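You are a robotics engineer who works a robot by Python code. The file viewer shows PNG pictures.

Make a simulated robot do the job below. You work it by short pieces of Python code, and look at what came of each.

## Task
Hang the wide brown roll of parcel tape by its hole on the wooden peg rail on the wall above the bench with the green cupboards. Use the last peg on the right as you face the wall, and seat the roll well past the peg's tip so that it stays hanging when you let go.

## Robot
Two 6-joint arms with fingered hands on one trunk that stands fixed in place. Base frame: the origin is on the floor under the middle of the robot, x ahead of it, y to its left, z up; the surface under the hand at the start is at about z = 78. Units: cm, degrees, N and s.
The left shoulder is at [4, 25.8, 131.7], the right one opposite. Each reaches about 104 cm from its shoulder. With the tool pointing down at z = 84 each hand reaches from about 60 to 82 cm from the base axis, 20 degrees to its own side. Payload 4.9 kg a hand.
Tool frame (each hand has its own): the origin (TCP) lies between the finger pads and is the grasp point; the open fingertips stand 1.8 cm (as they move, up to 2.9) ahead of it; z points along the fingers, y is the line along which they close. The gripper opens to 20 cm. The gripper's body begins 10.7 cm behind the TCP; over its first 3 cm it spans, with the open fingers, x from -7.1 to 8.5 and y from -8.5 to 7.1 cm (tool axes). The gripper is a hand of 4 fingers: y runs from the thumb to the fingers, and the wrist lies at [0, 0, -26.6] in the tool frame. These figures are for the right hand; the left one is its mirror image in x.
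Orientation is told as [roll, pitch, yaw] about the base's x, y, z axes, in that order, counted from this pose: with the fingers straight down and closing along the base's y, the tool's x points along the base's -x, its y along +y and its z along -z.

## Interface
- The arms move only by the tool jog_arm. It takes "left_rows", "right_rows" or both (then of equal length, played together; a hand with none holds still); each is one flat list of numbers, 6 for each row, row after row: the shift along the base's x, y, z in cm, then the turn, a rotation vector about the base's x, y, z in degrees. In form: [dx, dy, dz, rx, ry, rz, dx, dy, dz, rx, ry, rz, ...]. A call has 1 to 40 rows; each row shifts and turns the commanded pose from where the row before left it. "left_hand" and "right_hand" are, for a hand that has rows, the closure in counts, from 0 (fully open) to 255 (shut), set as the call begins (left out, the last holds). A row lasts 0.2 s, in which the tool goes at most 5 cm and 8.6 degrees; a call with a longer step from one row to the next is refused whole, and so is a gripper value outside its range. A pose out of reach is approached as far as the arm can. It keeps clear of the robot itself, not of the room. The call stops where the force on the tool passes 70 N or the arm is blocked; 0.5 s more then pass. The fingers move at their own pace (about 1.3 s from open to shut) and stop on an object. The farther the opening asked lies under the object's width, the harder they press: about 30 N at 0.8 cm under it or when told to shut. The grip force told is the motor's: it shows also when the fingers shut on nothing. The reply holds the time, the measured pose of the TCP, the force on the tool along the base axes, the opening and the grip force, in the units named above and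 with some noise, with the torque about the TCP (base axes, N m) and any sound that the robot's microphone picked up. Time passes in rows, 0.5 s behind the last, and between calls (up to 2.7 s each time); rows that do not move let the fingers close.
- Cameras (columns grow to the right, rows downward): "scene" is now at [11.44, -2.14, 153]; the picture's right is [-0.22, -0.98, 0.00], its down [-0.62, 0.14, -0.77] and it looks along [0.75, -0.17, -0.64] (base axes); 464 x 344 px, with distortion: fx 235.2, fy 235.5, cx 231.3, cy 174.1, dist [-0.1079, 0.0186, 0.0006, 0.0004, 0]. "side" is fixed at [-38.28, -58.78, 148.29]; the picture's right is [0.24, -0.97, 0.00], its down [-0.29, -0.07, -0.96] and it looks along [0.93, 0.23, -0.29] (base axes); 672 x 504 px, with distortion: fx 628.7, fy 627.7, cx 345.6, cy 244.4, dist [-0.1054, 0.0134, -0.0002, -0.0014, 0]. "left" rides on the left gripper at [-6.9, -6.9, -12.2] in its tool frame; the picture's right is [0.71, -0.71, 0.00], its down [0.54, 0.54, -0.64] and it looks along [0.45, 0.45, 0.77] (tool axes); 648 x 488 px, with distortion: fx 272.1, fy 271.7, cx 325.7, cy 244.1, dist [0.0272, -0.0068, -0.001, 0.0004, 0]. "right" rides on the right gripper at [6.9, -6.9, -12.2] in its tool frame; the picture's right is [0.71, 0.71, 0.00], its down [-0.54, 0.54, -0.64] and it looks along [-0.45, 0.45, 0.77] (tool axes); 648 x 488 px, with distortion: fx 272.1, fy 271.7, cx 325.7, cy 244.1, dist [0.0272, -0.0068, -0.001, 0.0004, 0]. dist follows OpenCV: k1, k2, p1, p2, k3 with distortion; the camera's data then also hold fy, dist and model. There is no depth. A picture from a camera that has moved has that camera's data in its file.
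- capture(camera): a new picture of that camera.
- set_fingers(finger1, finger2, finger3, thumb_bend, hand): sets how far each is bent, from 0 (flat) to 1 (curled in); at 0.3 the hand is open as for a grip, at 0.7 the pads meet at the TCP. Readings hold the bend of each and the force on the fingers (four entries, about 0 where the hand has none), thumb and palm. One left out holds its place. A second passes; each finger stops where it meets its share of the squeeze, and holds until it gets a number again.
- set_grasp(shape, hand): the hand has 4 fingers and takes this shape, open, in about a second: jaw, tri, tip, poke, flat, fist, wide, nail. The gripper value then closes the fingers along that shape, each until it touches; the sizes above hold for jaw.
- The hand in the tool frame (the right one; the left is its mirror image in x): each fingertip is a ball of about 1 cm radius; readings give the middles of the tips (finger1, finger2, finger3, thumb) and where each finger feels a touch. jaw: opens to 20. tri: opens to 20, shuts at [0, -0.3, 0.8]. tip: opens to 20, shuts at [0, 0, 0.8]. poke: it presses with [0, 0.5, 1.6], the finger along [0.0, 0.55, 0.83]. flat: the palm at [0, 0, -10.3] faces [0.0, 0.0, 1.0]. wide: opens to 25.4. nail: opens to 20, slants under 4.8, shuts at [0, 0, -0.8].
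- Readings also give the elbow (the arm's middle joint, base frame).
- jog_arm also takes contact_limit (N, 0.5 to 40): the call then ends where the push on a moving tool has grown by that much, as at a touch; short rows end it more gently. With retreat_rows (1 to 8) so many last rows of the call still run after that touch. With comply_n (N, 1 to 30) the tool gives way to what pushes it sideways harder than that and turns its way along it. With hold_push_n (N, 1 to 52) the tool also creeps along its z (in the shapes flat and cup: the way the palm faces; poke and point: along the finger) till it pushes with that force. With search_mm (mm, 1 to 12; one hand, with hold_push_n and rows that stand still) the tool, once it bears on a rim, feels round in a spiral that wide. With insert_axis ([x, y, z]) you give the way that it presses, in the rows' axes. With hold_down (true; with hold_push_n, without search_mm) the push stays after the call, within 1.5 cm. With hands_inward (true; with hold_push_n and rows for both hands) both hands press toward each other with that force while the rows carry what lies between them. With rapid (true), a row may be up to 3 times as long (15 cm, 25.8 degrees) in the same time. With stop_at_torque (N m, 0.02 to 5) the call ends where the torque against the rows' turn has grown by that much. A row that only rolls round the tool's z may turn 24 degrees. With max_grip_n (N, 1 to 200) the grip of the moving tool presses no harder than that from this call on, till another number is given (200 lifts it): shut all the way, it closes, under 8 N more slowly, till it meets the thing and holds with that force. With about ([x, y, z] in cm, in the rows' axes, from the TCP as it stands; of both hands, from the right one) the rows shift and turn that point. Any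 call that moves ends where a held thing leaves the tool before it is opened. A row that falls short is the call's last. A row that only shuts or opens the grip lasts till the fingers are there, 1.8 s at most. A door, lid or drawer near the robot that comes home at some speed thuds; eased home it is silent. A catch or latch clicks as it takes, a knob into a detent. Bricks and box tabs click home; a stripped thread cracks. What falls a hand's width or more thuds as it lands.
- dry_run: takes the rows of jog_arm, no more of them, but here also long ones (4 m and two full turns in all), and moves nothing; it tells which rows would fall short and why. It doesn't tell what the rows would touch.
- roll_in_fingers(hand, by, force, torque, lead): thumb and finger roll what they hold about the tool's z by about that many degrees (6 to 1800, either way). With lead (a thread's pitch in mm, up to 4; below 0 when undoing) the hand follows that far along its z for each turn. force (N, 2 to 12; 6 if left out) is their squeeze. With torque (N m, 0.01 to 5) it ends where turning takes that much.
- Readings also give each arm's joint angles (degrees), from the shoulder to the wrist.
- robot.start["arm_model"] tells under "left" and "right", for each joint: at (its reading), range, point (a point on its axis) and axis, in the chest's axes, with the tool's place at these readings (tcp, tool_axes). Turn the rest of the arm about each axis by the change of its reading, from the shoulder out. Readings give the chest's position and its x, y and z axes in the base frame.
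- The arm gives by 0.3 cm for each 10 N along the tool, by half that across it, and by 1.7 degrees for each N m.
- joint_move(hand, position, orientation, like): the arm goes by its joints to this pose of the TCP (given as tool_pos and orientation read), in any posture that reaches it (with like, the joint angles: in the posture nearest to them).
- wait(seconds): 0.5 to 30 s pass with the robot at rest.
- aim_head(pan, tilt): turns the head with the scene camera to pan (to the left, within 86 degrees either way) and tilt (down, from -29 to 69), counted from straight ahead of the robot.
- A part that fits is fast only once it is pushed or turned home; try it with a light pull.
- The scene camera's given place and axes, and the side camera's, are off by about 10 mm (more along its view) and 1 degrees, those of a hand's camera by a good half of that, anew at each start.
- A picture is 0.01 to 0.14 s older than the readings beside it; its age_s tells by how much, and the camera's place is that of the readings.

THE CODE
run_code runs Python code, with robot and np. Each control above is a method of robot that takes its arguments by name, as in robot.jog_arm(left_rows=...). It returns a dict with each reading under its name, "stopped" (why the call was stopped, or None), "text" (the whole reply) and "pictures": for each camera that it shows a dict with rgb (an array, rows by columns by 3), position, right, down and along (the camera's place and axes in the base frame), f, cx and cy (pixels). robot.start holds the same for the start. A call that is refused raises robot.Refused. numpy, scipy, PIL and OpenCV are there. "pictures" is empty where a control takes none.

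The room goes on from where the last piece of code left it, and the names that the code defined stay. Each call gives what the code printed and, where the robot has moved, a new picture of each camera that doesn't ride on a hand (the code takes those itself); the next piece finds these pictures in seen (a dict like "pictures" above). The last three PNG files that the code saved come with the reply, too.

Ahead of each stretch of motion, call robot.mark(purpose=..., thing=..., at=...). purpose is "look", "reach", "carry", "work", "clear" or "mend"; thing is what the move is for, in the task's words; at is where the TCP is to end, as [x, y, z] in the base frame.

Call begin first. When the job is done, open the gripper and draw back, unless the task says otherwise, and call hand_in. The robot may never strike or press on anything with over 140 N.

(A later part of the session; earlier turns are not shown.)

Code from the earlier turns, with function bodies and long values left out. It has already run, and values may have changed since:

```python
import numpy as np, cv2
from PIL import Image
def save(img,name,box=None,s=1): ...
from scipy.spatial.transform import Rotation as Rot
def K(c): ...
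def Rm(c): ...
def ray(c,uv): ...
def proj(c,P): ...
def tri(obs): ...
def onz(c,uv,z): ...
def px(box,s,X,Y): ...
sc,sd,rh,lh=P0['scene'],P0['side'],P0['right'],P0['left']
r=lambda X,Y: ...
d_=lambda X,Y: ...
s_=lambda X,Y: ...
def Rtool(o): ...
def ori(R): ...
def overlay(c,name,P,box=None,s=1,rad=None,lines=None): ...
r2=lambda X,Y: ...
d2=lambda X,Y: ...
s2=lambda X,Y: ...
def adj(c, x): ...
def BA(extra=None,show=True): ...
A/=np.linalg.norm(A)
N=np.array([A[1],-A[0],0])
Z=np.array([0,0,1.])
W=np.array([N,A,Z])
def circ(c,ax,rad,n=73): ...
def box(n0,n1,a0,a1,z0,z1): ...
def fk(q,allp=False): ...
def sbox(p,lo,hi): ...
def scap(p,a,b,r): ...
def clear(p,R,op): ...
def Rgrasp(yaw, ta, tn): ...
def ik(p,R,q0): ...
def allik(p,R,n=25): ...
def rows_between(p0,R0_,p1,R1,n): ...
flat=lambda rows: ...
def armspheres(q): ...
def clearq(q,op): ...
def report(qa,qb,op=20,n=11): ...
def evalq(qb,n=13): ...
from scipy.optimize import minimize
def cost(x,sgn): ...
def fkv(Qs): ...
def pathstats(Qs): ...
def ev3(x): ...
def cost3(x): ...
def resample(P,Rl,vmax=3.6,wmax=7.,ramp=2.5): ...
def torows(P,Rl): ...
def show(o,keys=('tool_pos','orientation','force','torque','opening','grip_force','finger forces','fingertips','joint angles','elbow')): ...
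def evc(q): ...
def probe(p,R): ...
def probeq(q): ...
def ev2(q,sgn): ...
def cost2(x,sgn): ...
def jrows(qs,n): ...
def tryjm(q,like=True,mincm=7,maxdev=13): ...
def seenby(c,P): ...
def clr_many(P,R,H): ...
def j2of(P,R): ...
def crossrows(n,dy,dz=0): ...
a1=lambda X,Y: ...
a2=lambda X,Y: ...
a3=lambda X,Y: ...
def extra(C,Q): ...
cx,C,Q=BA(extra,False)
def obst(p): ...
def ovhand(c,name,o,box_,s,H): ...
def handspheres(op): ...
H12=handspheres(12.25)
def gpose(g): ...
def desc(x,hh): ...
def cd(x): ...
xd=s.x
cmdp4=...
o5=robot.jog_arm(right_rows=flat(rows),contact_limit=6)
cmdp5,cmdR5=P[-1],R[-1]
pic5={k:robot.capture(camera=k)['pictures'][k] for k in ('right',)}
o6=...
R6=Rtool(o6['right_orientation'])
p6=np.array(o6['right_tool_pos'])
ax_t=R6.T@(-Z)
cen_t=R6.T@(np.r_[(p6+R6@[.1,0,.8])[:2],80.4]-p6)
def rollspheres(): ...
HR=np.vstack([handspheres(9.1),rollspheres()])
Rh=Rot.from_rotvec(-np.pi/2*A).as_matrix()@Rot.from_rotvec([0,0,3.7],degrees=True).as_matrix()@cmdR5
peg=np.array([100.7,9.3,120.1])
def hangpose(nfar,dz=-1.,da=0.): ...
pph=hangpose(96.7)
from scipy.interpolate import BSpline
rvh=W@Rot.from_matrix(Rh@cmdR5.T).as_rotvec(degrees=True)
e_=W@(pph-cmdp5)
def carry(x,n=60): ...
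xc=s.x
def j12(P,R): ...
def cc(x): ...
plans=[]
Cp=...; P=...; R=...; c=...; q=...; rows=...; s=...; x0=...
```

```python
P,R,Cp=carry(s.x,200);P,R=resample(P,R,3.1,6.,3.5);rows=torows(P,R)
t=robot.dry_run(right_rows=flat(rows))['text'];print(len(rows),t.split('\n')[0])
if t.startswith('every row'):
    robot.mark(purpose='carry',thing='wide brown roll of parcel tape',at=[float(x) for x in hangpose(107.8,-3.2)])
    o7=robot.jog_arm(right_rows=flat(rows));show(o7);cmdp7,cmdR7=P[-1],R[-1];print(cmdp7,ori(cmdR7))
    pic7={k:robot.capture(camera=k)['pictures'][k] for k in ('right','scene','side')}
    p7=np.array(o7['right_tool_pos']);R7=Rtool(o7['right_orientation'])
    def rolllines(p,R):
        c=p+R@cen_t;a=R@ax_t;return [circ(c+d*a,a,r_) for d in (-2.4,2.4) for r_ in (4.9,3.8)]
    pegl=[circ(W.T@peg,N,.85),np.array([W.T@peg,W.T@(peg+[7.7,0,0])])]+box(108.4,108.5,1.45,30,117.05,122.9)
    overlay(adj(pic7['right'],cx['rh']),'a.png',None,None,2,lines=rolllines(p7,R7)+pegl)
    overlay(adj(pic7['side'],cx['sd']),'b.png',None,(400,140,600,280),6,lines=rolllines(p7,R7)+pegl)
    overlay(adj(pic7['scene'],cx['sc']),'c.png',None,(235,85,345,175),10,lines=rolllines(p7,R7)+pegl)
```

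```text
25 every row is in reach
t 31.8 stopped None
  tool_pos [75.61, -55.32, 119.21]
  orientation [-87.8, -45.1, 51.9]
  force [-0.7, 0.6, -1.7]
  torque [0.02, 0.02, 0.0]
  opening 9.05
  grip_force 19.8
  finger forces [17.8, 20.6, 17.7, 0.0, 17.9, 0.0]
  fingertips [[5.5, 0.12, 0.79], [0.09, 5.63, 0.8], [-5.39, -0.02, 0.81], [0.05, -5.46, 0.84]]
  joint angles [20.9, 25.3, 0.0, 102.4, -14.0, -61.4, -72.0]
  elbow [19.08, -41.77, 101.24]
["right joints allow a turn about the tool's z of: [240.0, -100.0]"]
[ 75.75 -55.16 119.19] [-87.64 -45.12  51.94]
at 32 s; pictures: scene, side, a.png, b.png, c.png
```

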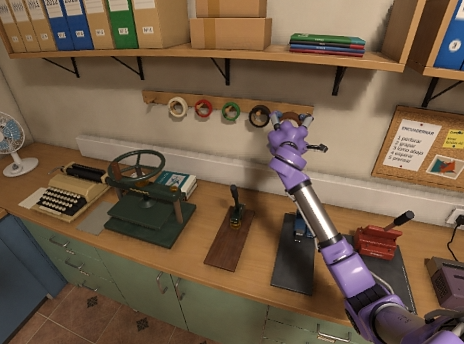

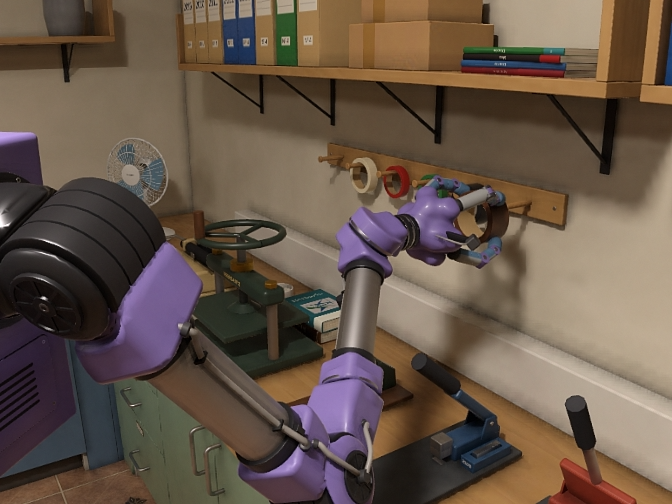

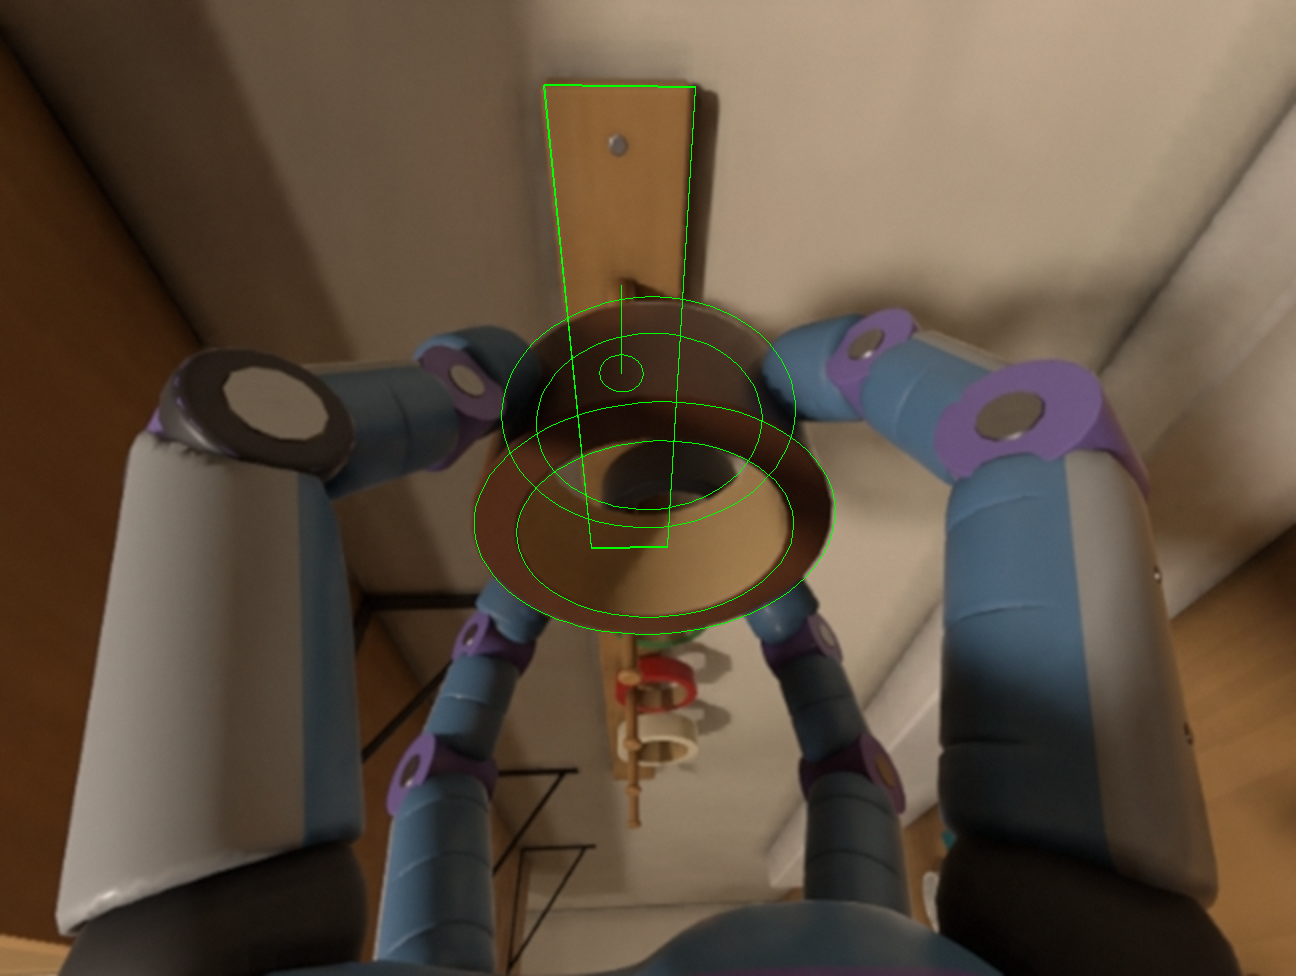

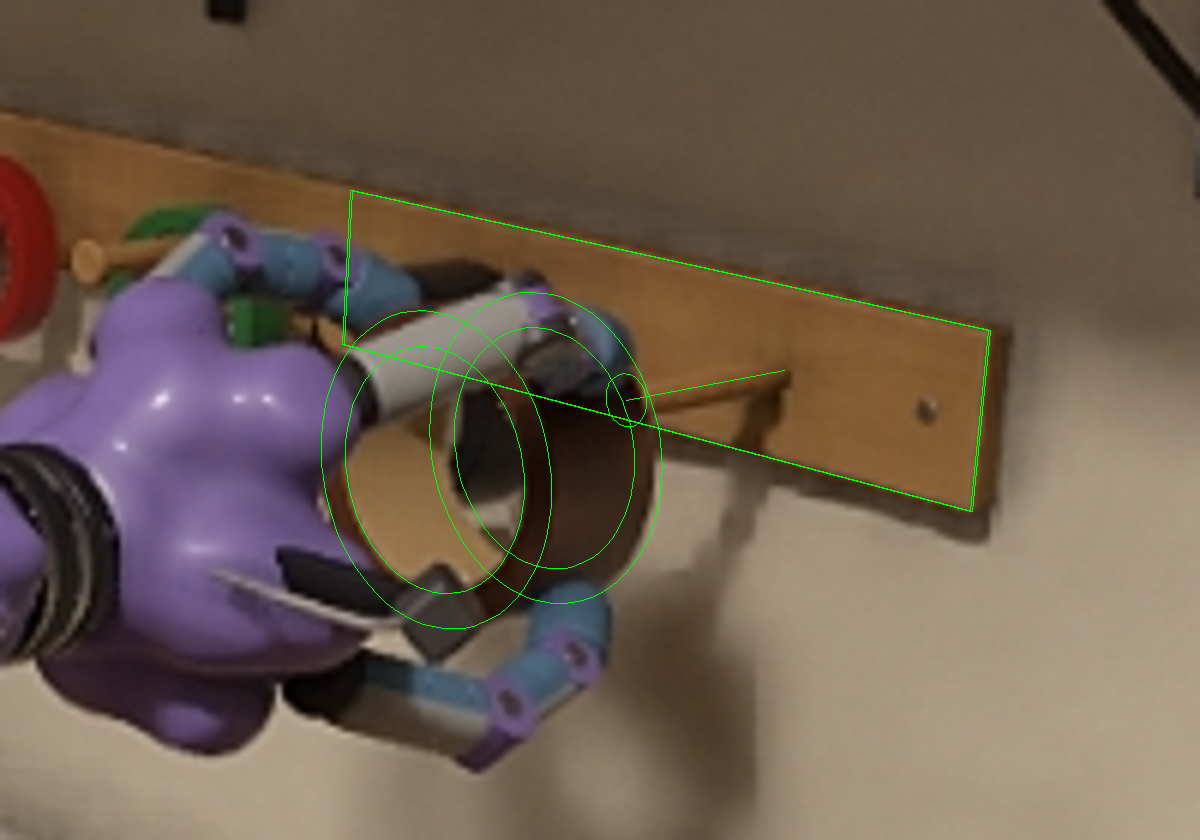

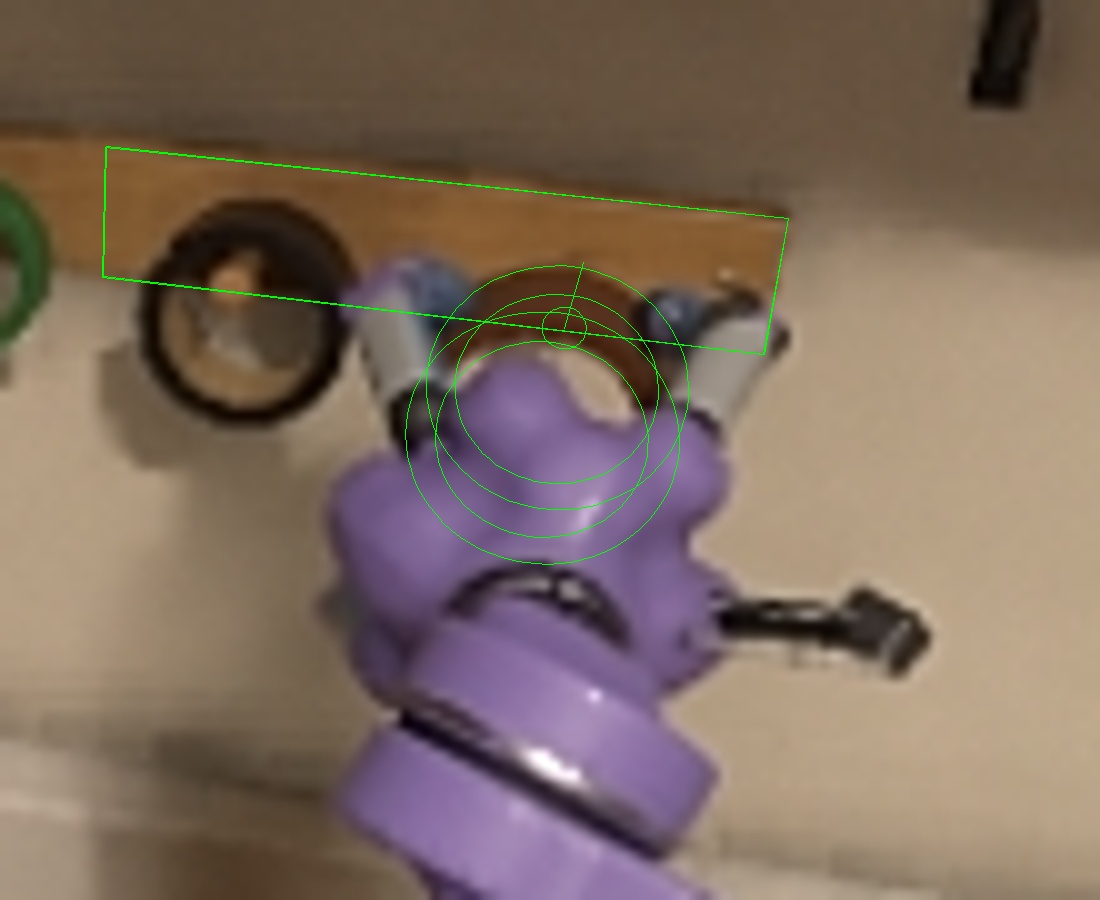

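```python
way=[(97.7,-1.0),(99.7,-1.1),(101.9,-1.3),(104.1,-1.55),(105.9,-1.8),(107.0,-2.05),(107.55,-2.35),(107.7,-2.65),(107.7,-2.9),(107.7,-3.1),(107.7,-3.3),(107.7,-3.5),(107.7,-3.65)]
P=np.array([cmdp7]+[hangpose(n,dz,.05) for n,dz in way]);R=np.array([cmdR7]*len(P));rows=torows(P,R)
print({k:round(float(v.min()),1) for k,v in clr_many(P,R,HR).items() if v.min()<8})
q,e=ik(P[-1],R[-1],o7['right_joint angles']);print(q,{k:round(v,1) for k,v in clearq(q,9)[1].items() if v<12})
o8=robot.jog_arm(right_rows=flat(rows),contact_limit=3);show(o8)
p8=np.array(o8['right_tool_pos']);R8=Rtool(o8['right_orientation']);print('roll centre (n,a,z)',W@(p8+R8@cen_t))
pic8={k:robot.capture(camera=k)['pictures'][k] for k in ('right','scene','side')}
save(pic8['right']['rgb'],'a.png',None,2)
save(pic8['side']['rgb'],'b.png',(420,150,600,280),7)
overlay(adj(pic8['right'],cx['rh']),'c.png',None,(200,110,450,350),5,lines=rolllines(p8,R8)+pegl)
```

```text
{'wall': 0.6, 'black': 2.8}
[ 32.56  25.59   0.    78.56 -21.12 -44.8  -73.07] {'blue': 3.5}
t 37.8 stopped stopped in row 13 (right hand): the force on the tool changed by as much as was asked; the commanded pose now lies on the row's line, as far along as the tool got
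  tool_pos [83.99, -62.45, 117.09]
  orientation [-87.9, -45.1, 52.2]
  force [-1.7, -0.3, 0.4]
  torque [-0.07, -0.08, -0.01]
  opening 9.02
  grip_force 20.3
  finger forces [17.8, 21.3, 19.2, 0.1, 18.0, 0.1]
  fingertips [[5.49, 0.24, 0.79], [-0.05, 5.67, 0.78], [-5.54, 0.09, 0.77], [-0.01, -5.36, 0.77]]
  joint angles [32.8, 25.8, 0.0, 79.1, -20.4, -45.3, -73.5]
  elbow [24.94, -42.05, 105.32]
["right joints allow a turn about the tool's z of: [240.0, -100.0]", "stopped in row 13 (right hand): the force on the tool changed by as much as was asked; the commanded pose now lies on the row's line, as far along as the tool got"]
roll centre (n,a,z) [105.3    9.36 117.  ]
at 38 s; pictures: scene, side, a.png, b.png, c.png
```

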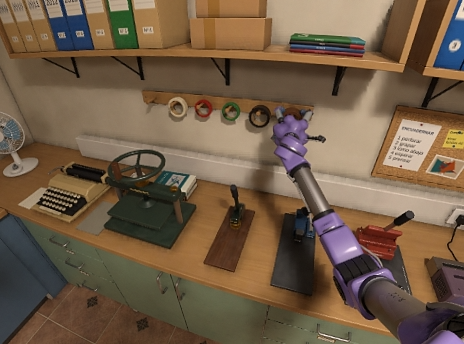

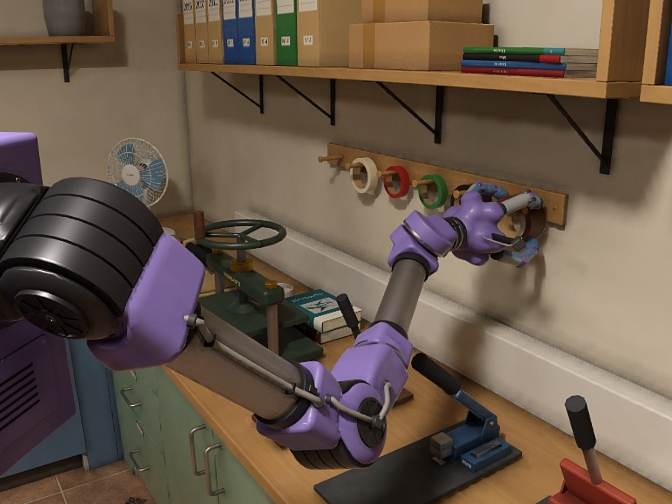

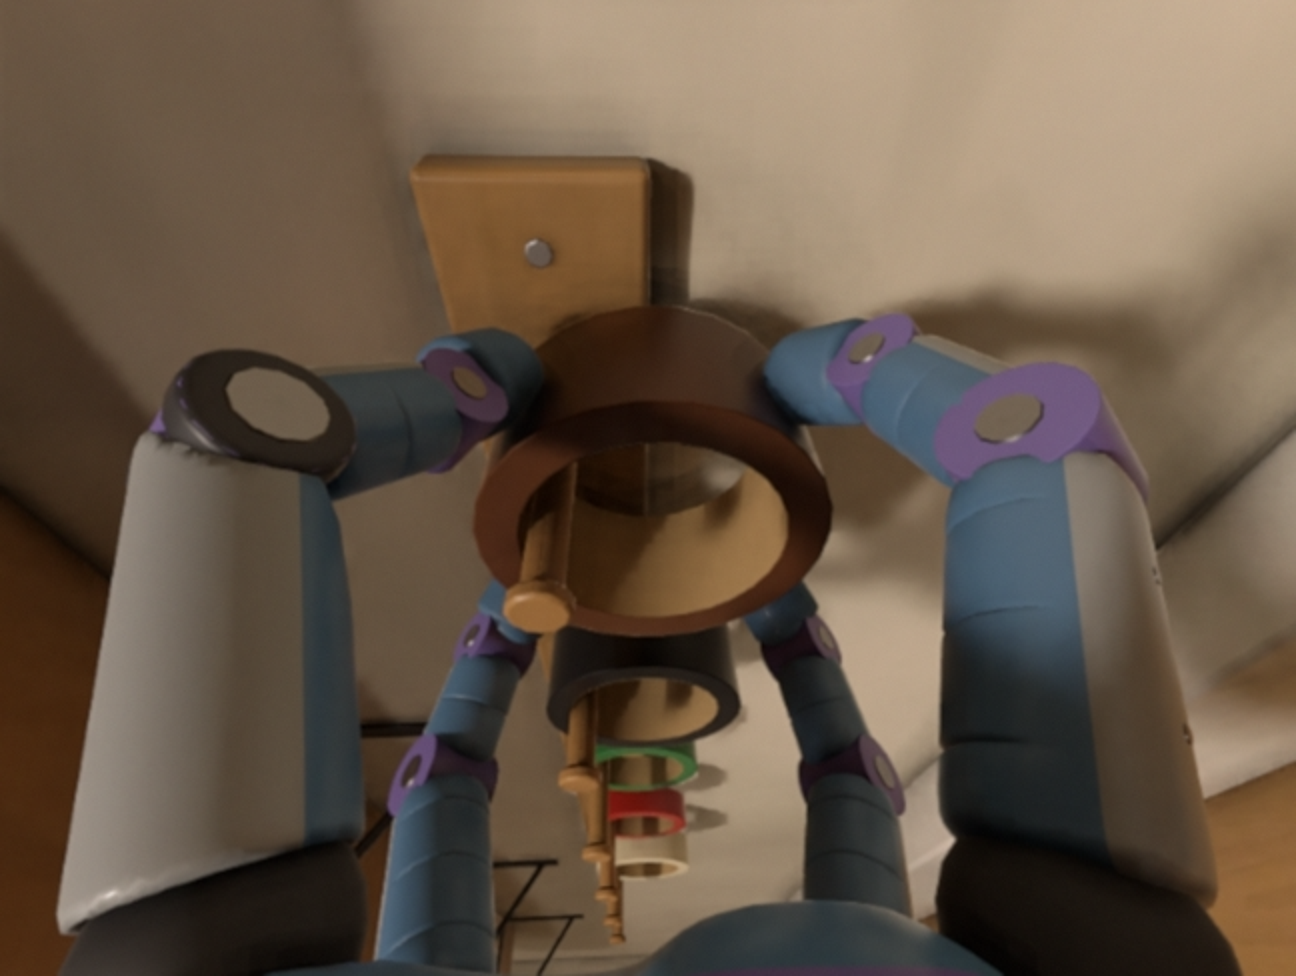

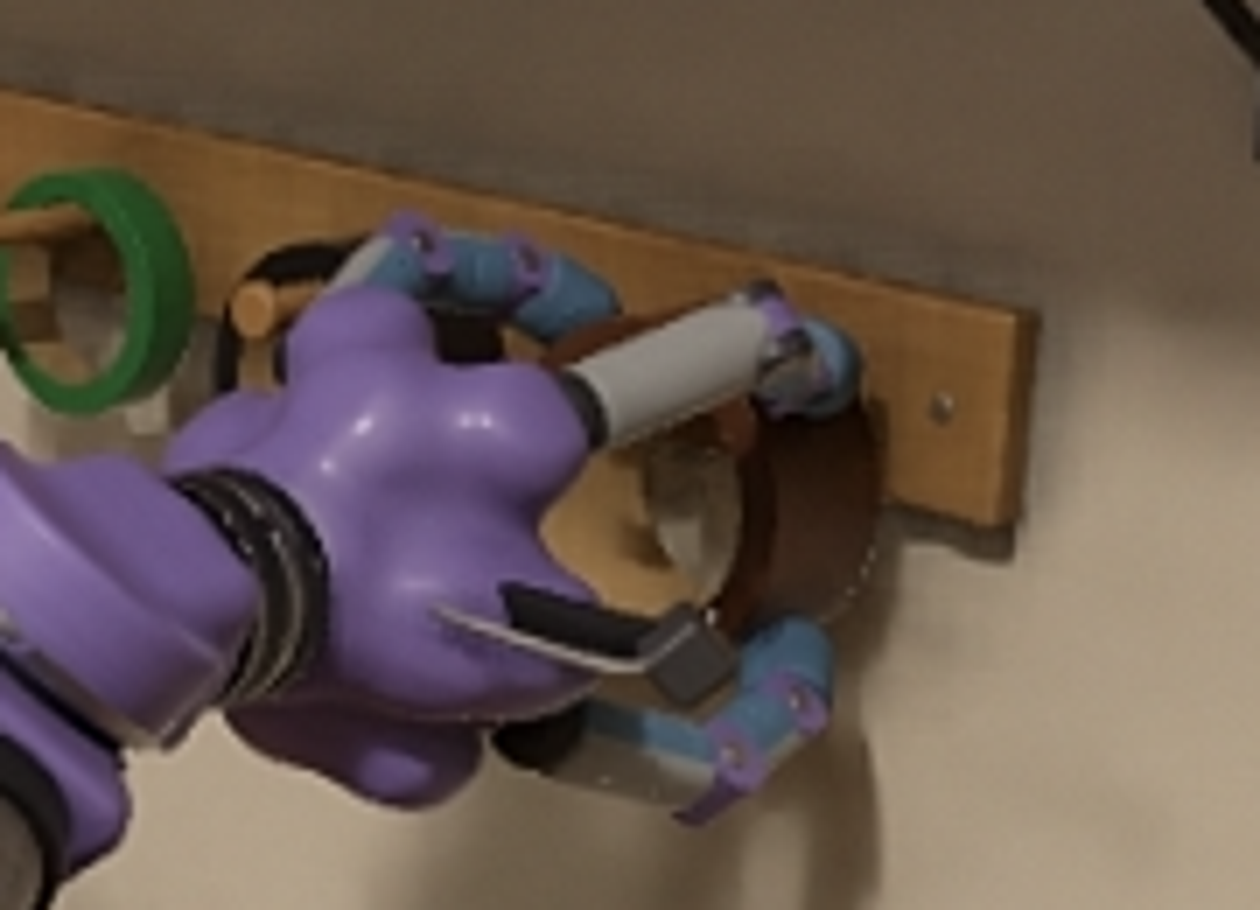

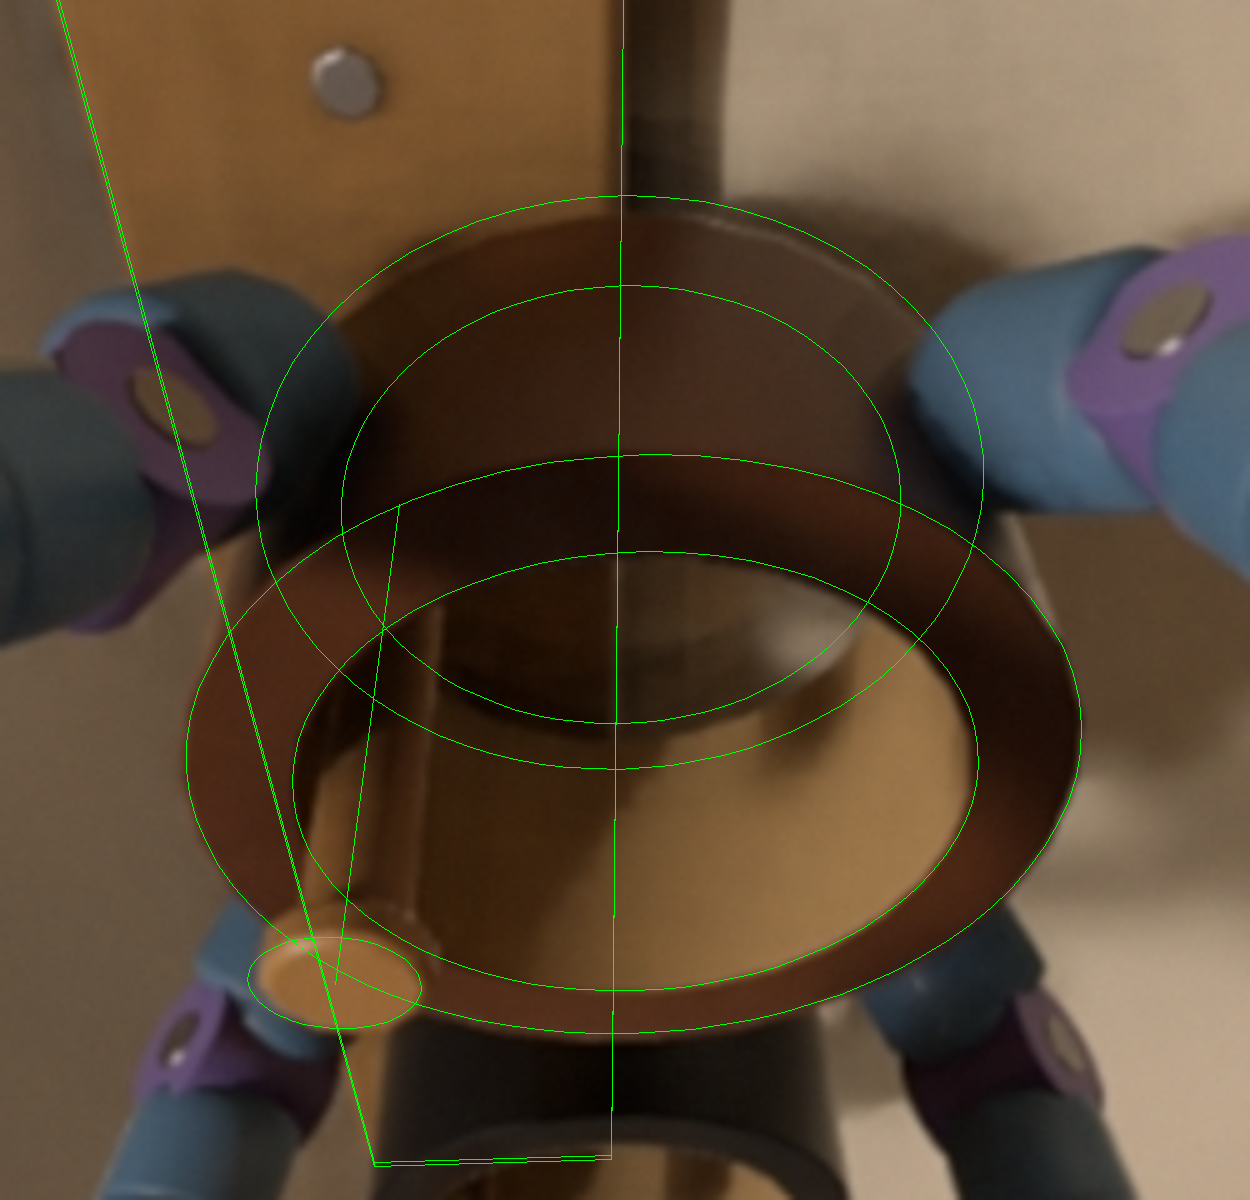

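```python
steps=[0,0,0,.8,1.8,2.6,2.6,1.7]
rowsA=[list(np.r_[-N*d,0,0,0]) for d in steps]
rowsB=[list(np.r_[-N*d+Z*u,0,0,0]) for d,u in ((1.2,.2),(2.2,.6),(2.2,.8),(1.8,.8),(1.1,.5),(.5,.2))]
Pc=p8+np.cumsum(np.array(rowsA+rowsB)[:,:3],0);Rr=np.array([R8]*len(Pc))
print({k:round(float(v.min()),1) for k,v in clr_many(Pc[:8],Rr[:8],H12).items() if v.min()<8},{k:round(float(v.min()),1) for k,v in clr_many(Pc[8:],Rr[8:],handspheres(20)).items() if v.min()<10})
t=robot.dry_run(right_rows=flat(rowsA+rowsB))['text'];print(t.split('\n')[0])
if t.startswith('every row'):
    robot.mark(purpose='clear',thing='wide brown roll of parcel tape',at=[float(x) for x in Pc[-1]])
    o9=robot.jog_arm(right_rows=flat(rowsA),right_hand=98);show(o9,('tool_pos','force','opening','finger forces'))
    if o9['stopped'] is None and max(o9['right_finger forces'])<1:
        o10=robot.jog_arm(right_rows=flat(rowsB),right_hand=0);show(o10,('tool_pos','force','opening','finger forces'))
    pic9={k:robot.capture(camera=k)['pictures'][k] for k in ('right','scene','side')}
    save(pic9['right']['rgb'],'a.png',None,2);save(pic9['side']['rgb'],'b.png',(400,140,600,280),6);save(pic9['scene']['rgb'],'c.png',None,3)
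```

```text
{'wall': 1.6, 'black': 2.7} {'black': 7.5}
every row is in reach
t 40.8 stopped None
  tool_pos [76.83, -56.12, 116.98]
  force [-0.7, 0.1, -0.7]
  opening 12.32
  finger forces [0.0, 0.0, 0.0, 0.1, 0.0, 0.0]
["right joints allow a turn about the tool's z of: [240.0, -100.0]"]
t 42.5 stopped None
  tool_pos [70.13, -50.26, 120.22]
  force [-0.2, 0.0, -0.3]
  opening 19.97
  finger forces [0.0, 0.0, 0.0, 0.0, 0.1, 0.1]
["right joints allow a turn about the tool's z of: [240.0, -100.0]"]
at 43 s; pictures: scene, side, a.png, b.png, c.png
```

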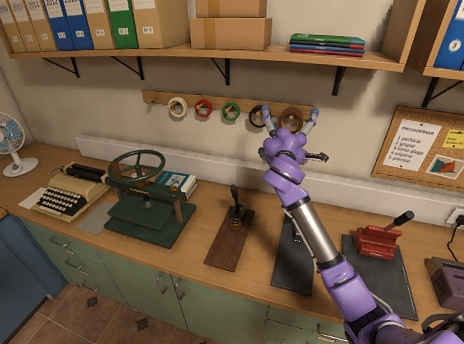

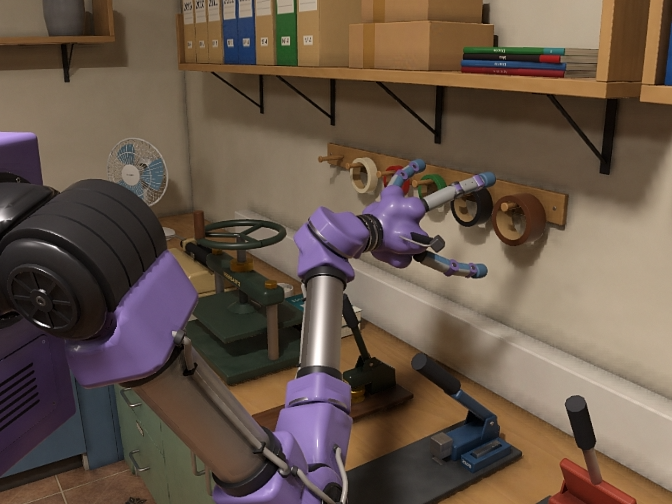

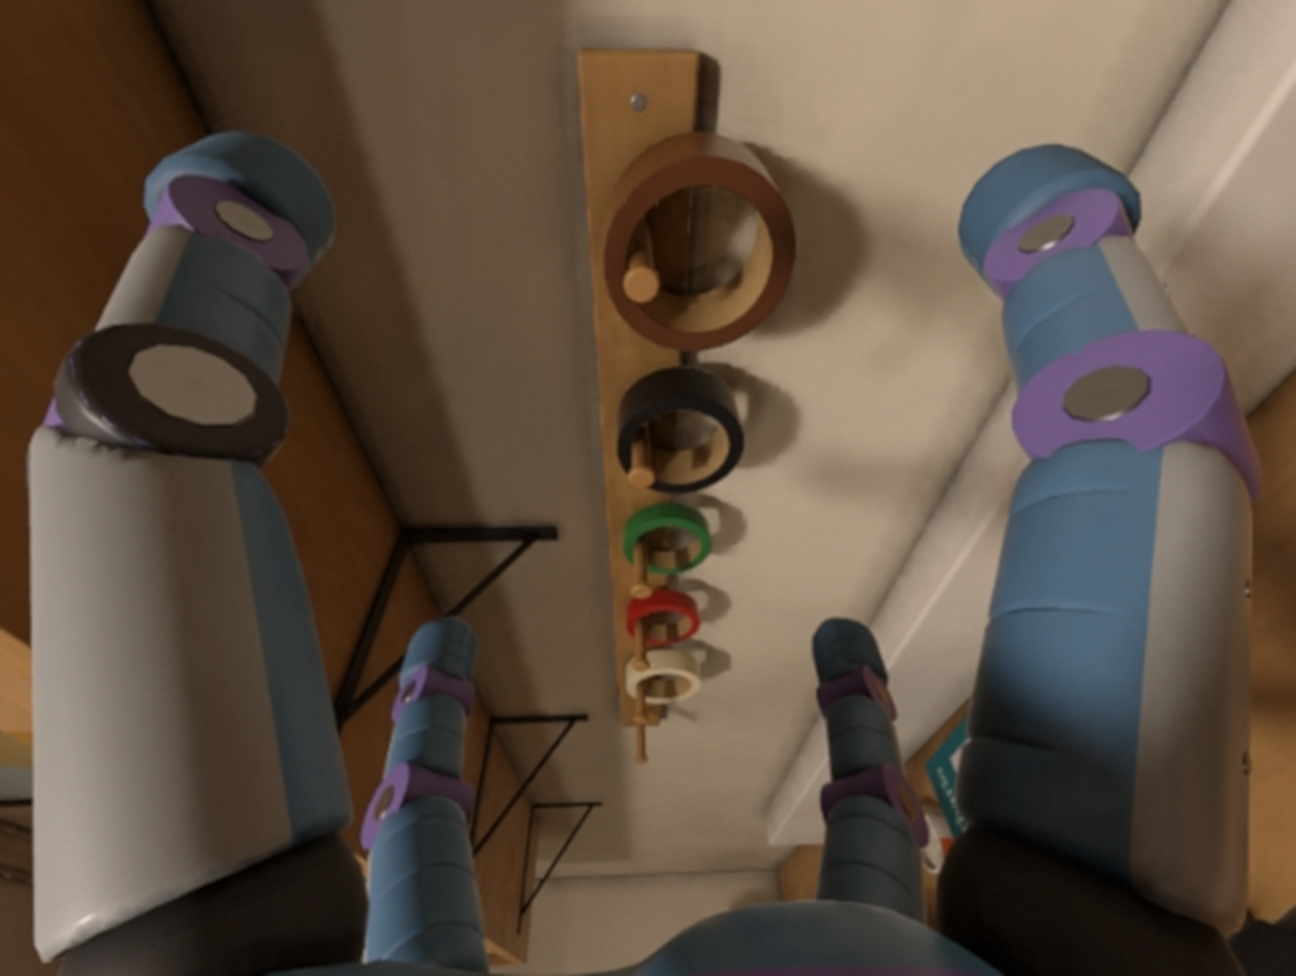

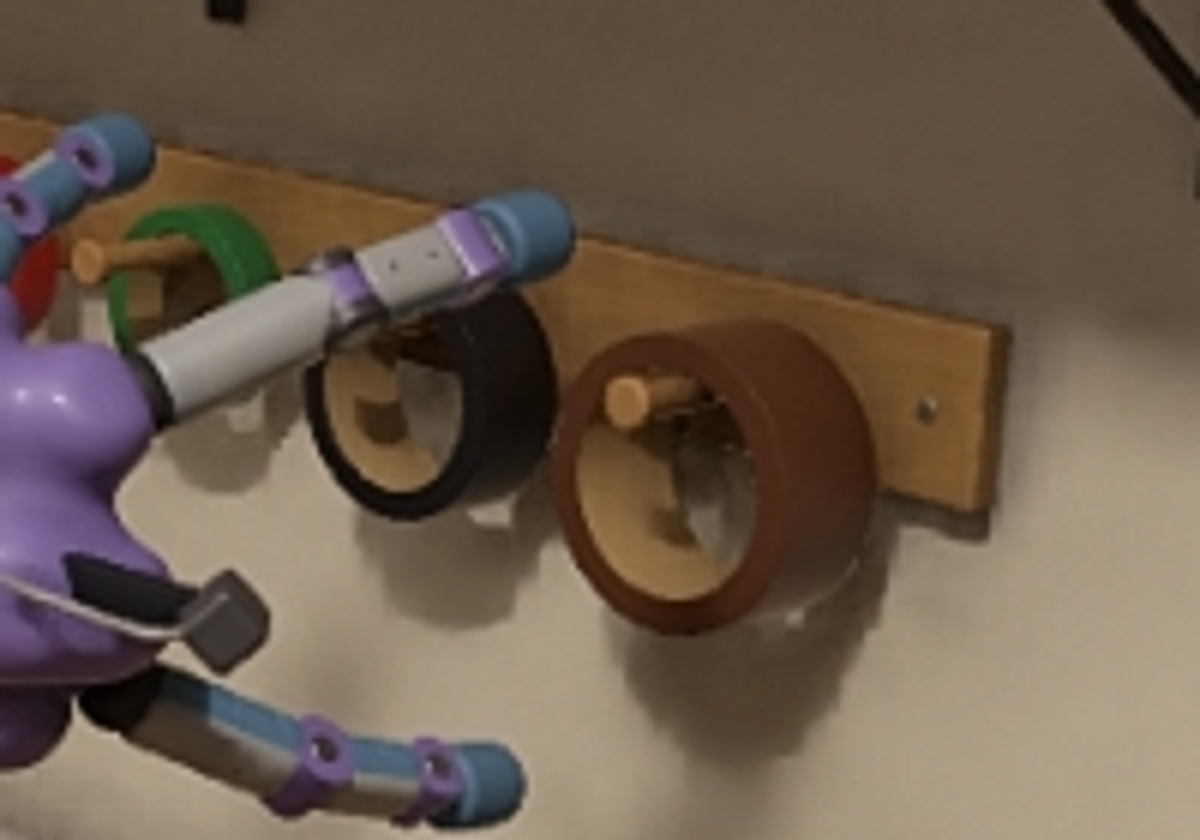

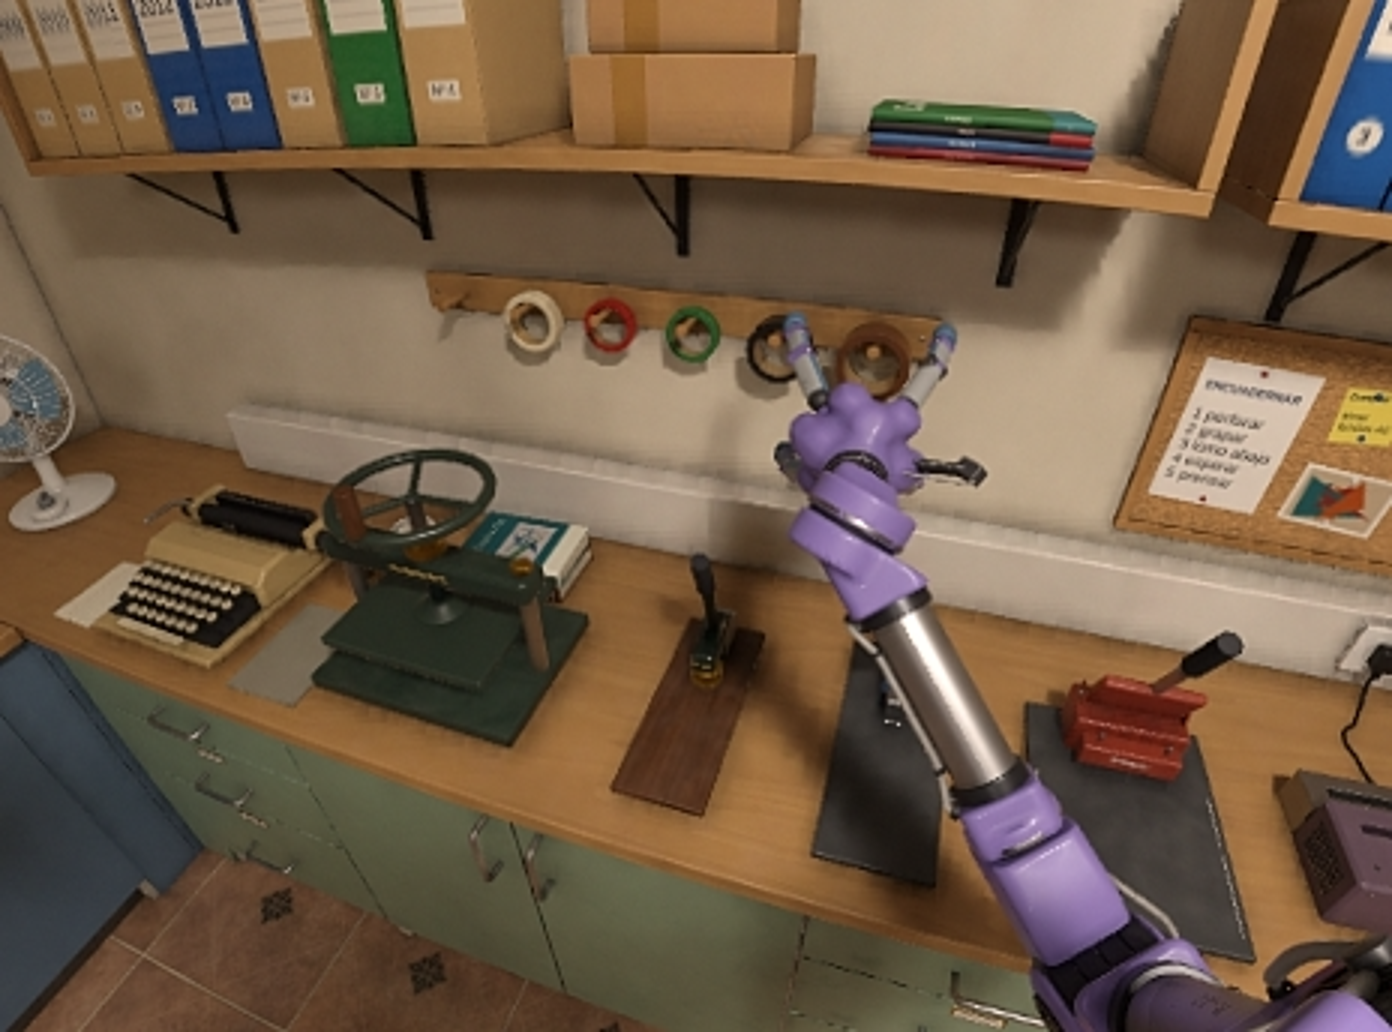

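```python
fin={k:robot.capture(camera=k)['pictures'][k] for k in ('right','side')}
g_=lambda im:cv2.GaussianBlur(cv2.cvtColor(im.astype(np.uint8),cv2.COLOR_RGB2GRAY).astype(np.float32),(3,3),0)
def shift(a,b,bx,m=6):
    x0,y0,x1,y1=bx;r_=cv2.matchTemplate(g_(b)[y0-m:y1+m,x0-m:x1+m],g_(a)[y0:y1,x0:x1],cv2.TM_CCOEFF_NORMED);_,v,_,l=cv2.minMaxLoc(r_);return (l[0]-m,l[1]-m),round(v,2)
print('roll between two pictures',shift(pic9['right']['rgb'],fin['right']['rgb'],(298,62,402,178)))
for n,bx in dict(blue_lever=(408,350,470,400),blue_base=(430,415,505,470),red_lever=(560,392,602,455),embosser=(352,325,400,390),press_wheel=(200,218,288,252),black_roll=(450,200,492,228),white_roll=(350,157,378,195)).items():
    print(n,shift(sd['rgb'],fin['side']['rgb'],bx))
cen=W.T@[105.3,9.4,116.9];L=[circ(cen+d*N,N,r_) for d in (-2.4,2.4) for r_ in (4.9,3.8)]+pegl[:2]
overlay(adj(fin['side'],cx['sd']),'a.png',None,(470,170,580,260),9,lines=L)
overlay(adj(fin['right'],cx['rh']),'b.png',None,(270,40,430,200),6,lines=L)
```

```text
roll between two pictures ((0, 0), 1.0)
blue_lever ((-1, -1), 0.75)
blue_base ((0, 0), 0.98)
red_lever ((0, 0), 0.99)
embosser ((0, 0), 1.0)
press_wheel ((0, 0), 0.89)
black_roll ((0, 0), 1.0)
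white_roll ((0, 0), 1.0)
at 43 s; pictures: a.png, b.png
```

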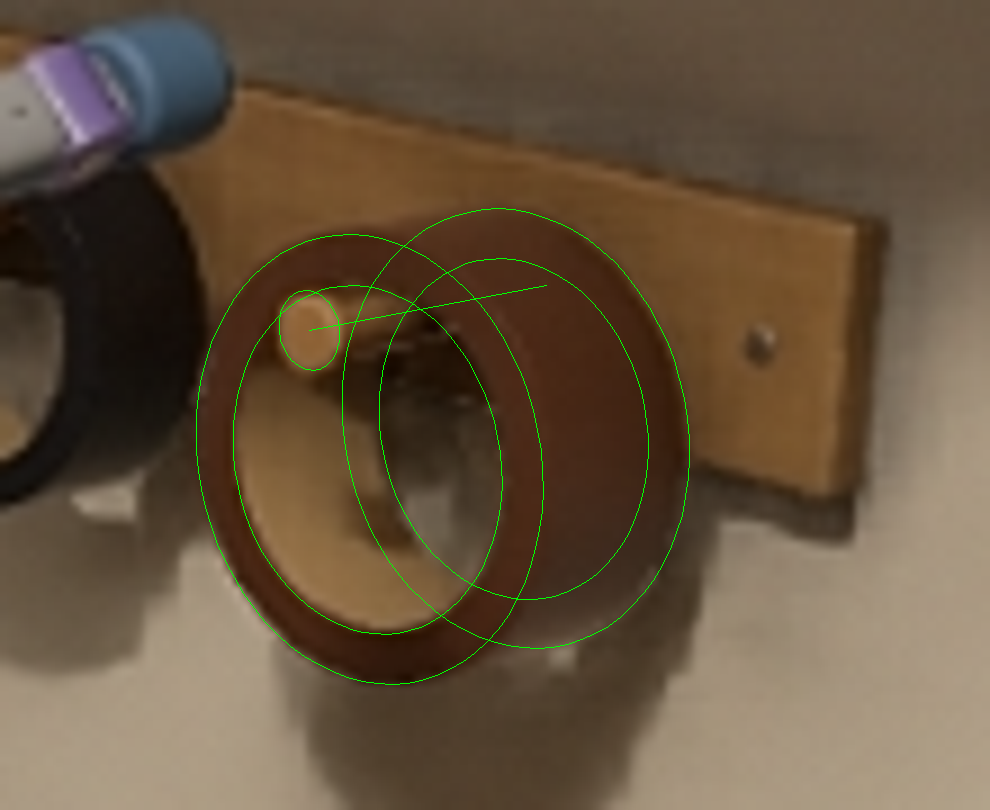

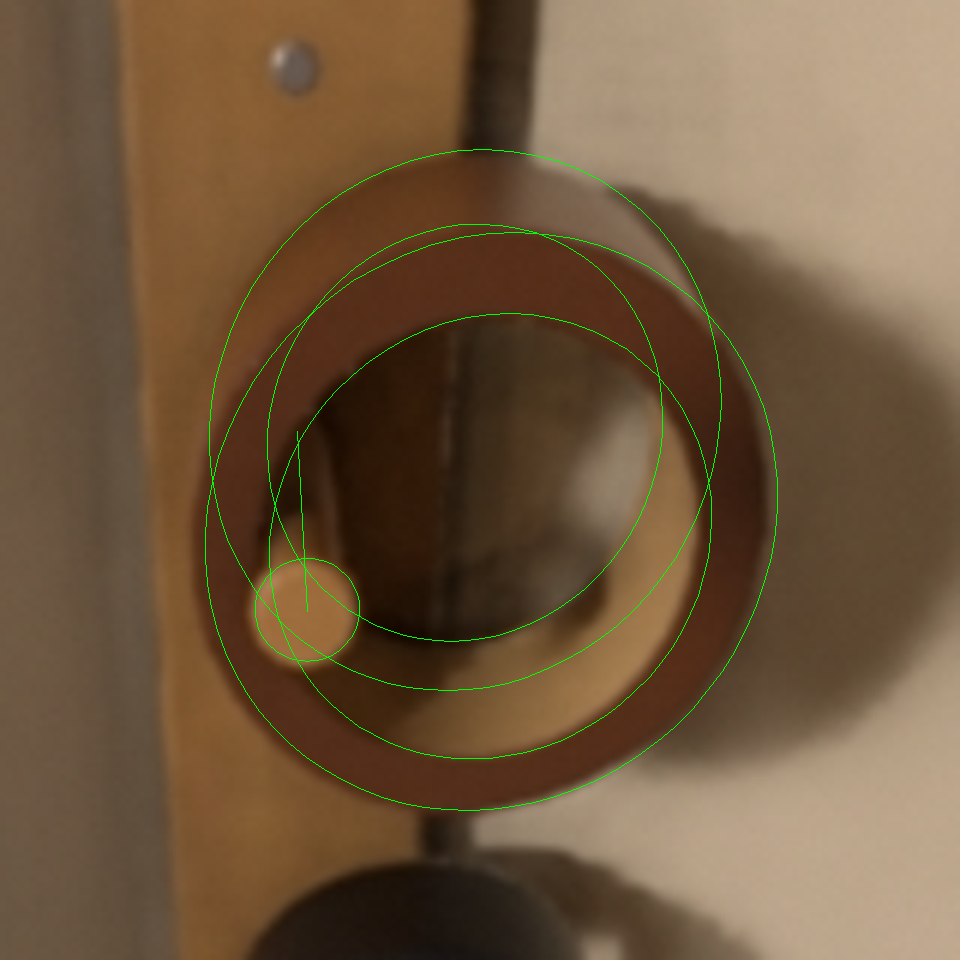

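```python
bx=(400,340,520,470)
ims=[np.array(Image.fromarray(p['rgb'].astype(np.uint8)).crop(bx).resize((600,650),Image.BICUBIC)) for p in (sd,fin['side'])]
for im in ims:
    for x in range(0,600,50): im[:,x]=(im[:,x]*.6+100).astype(np.uint8)
    for y in range(0,650,50): im[y]=(im[y]*.6+100).astype(np.uint8)
Image.fromarray(np.hstack(ims)).save('a.png')
```

```text
at 43 s; pictures: a.png
```

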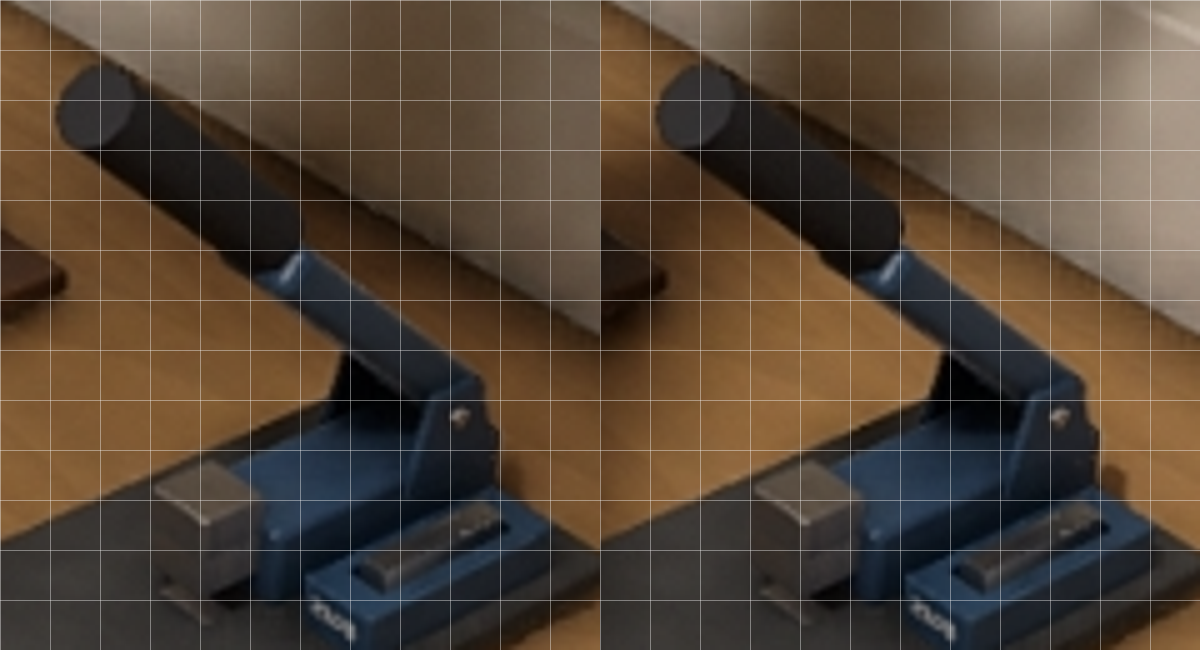

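Request:
hand_in()

```text
Handed in.
```

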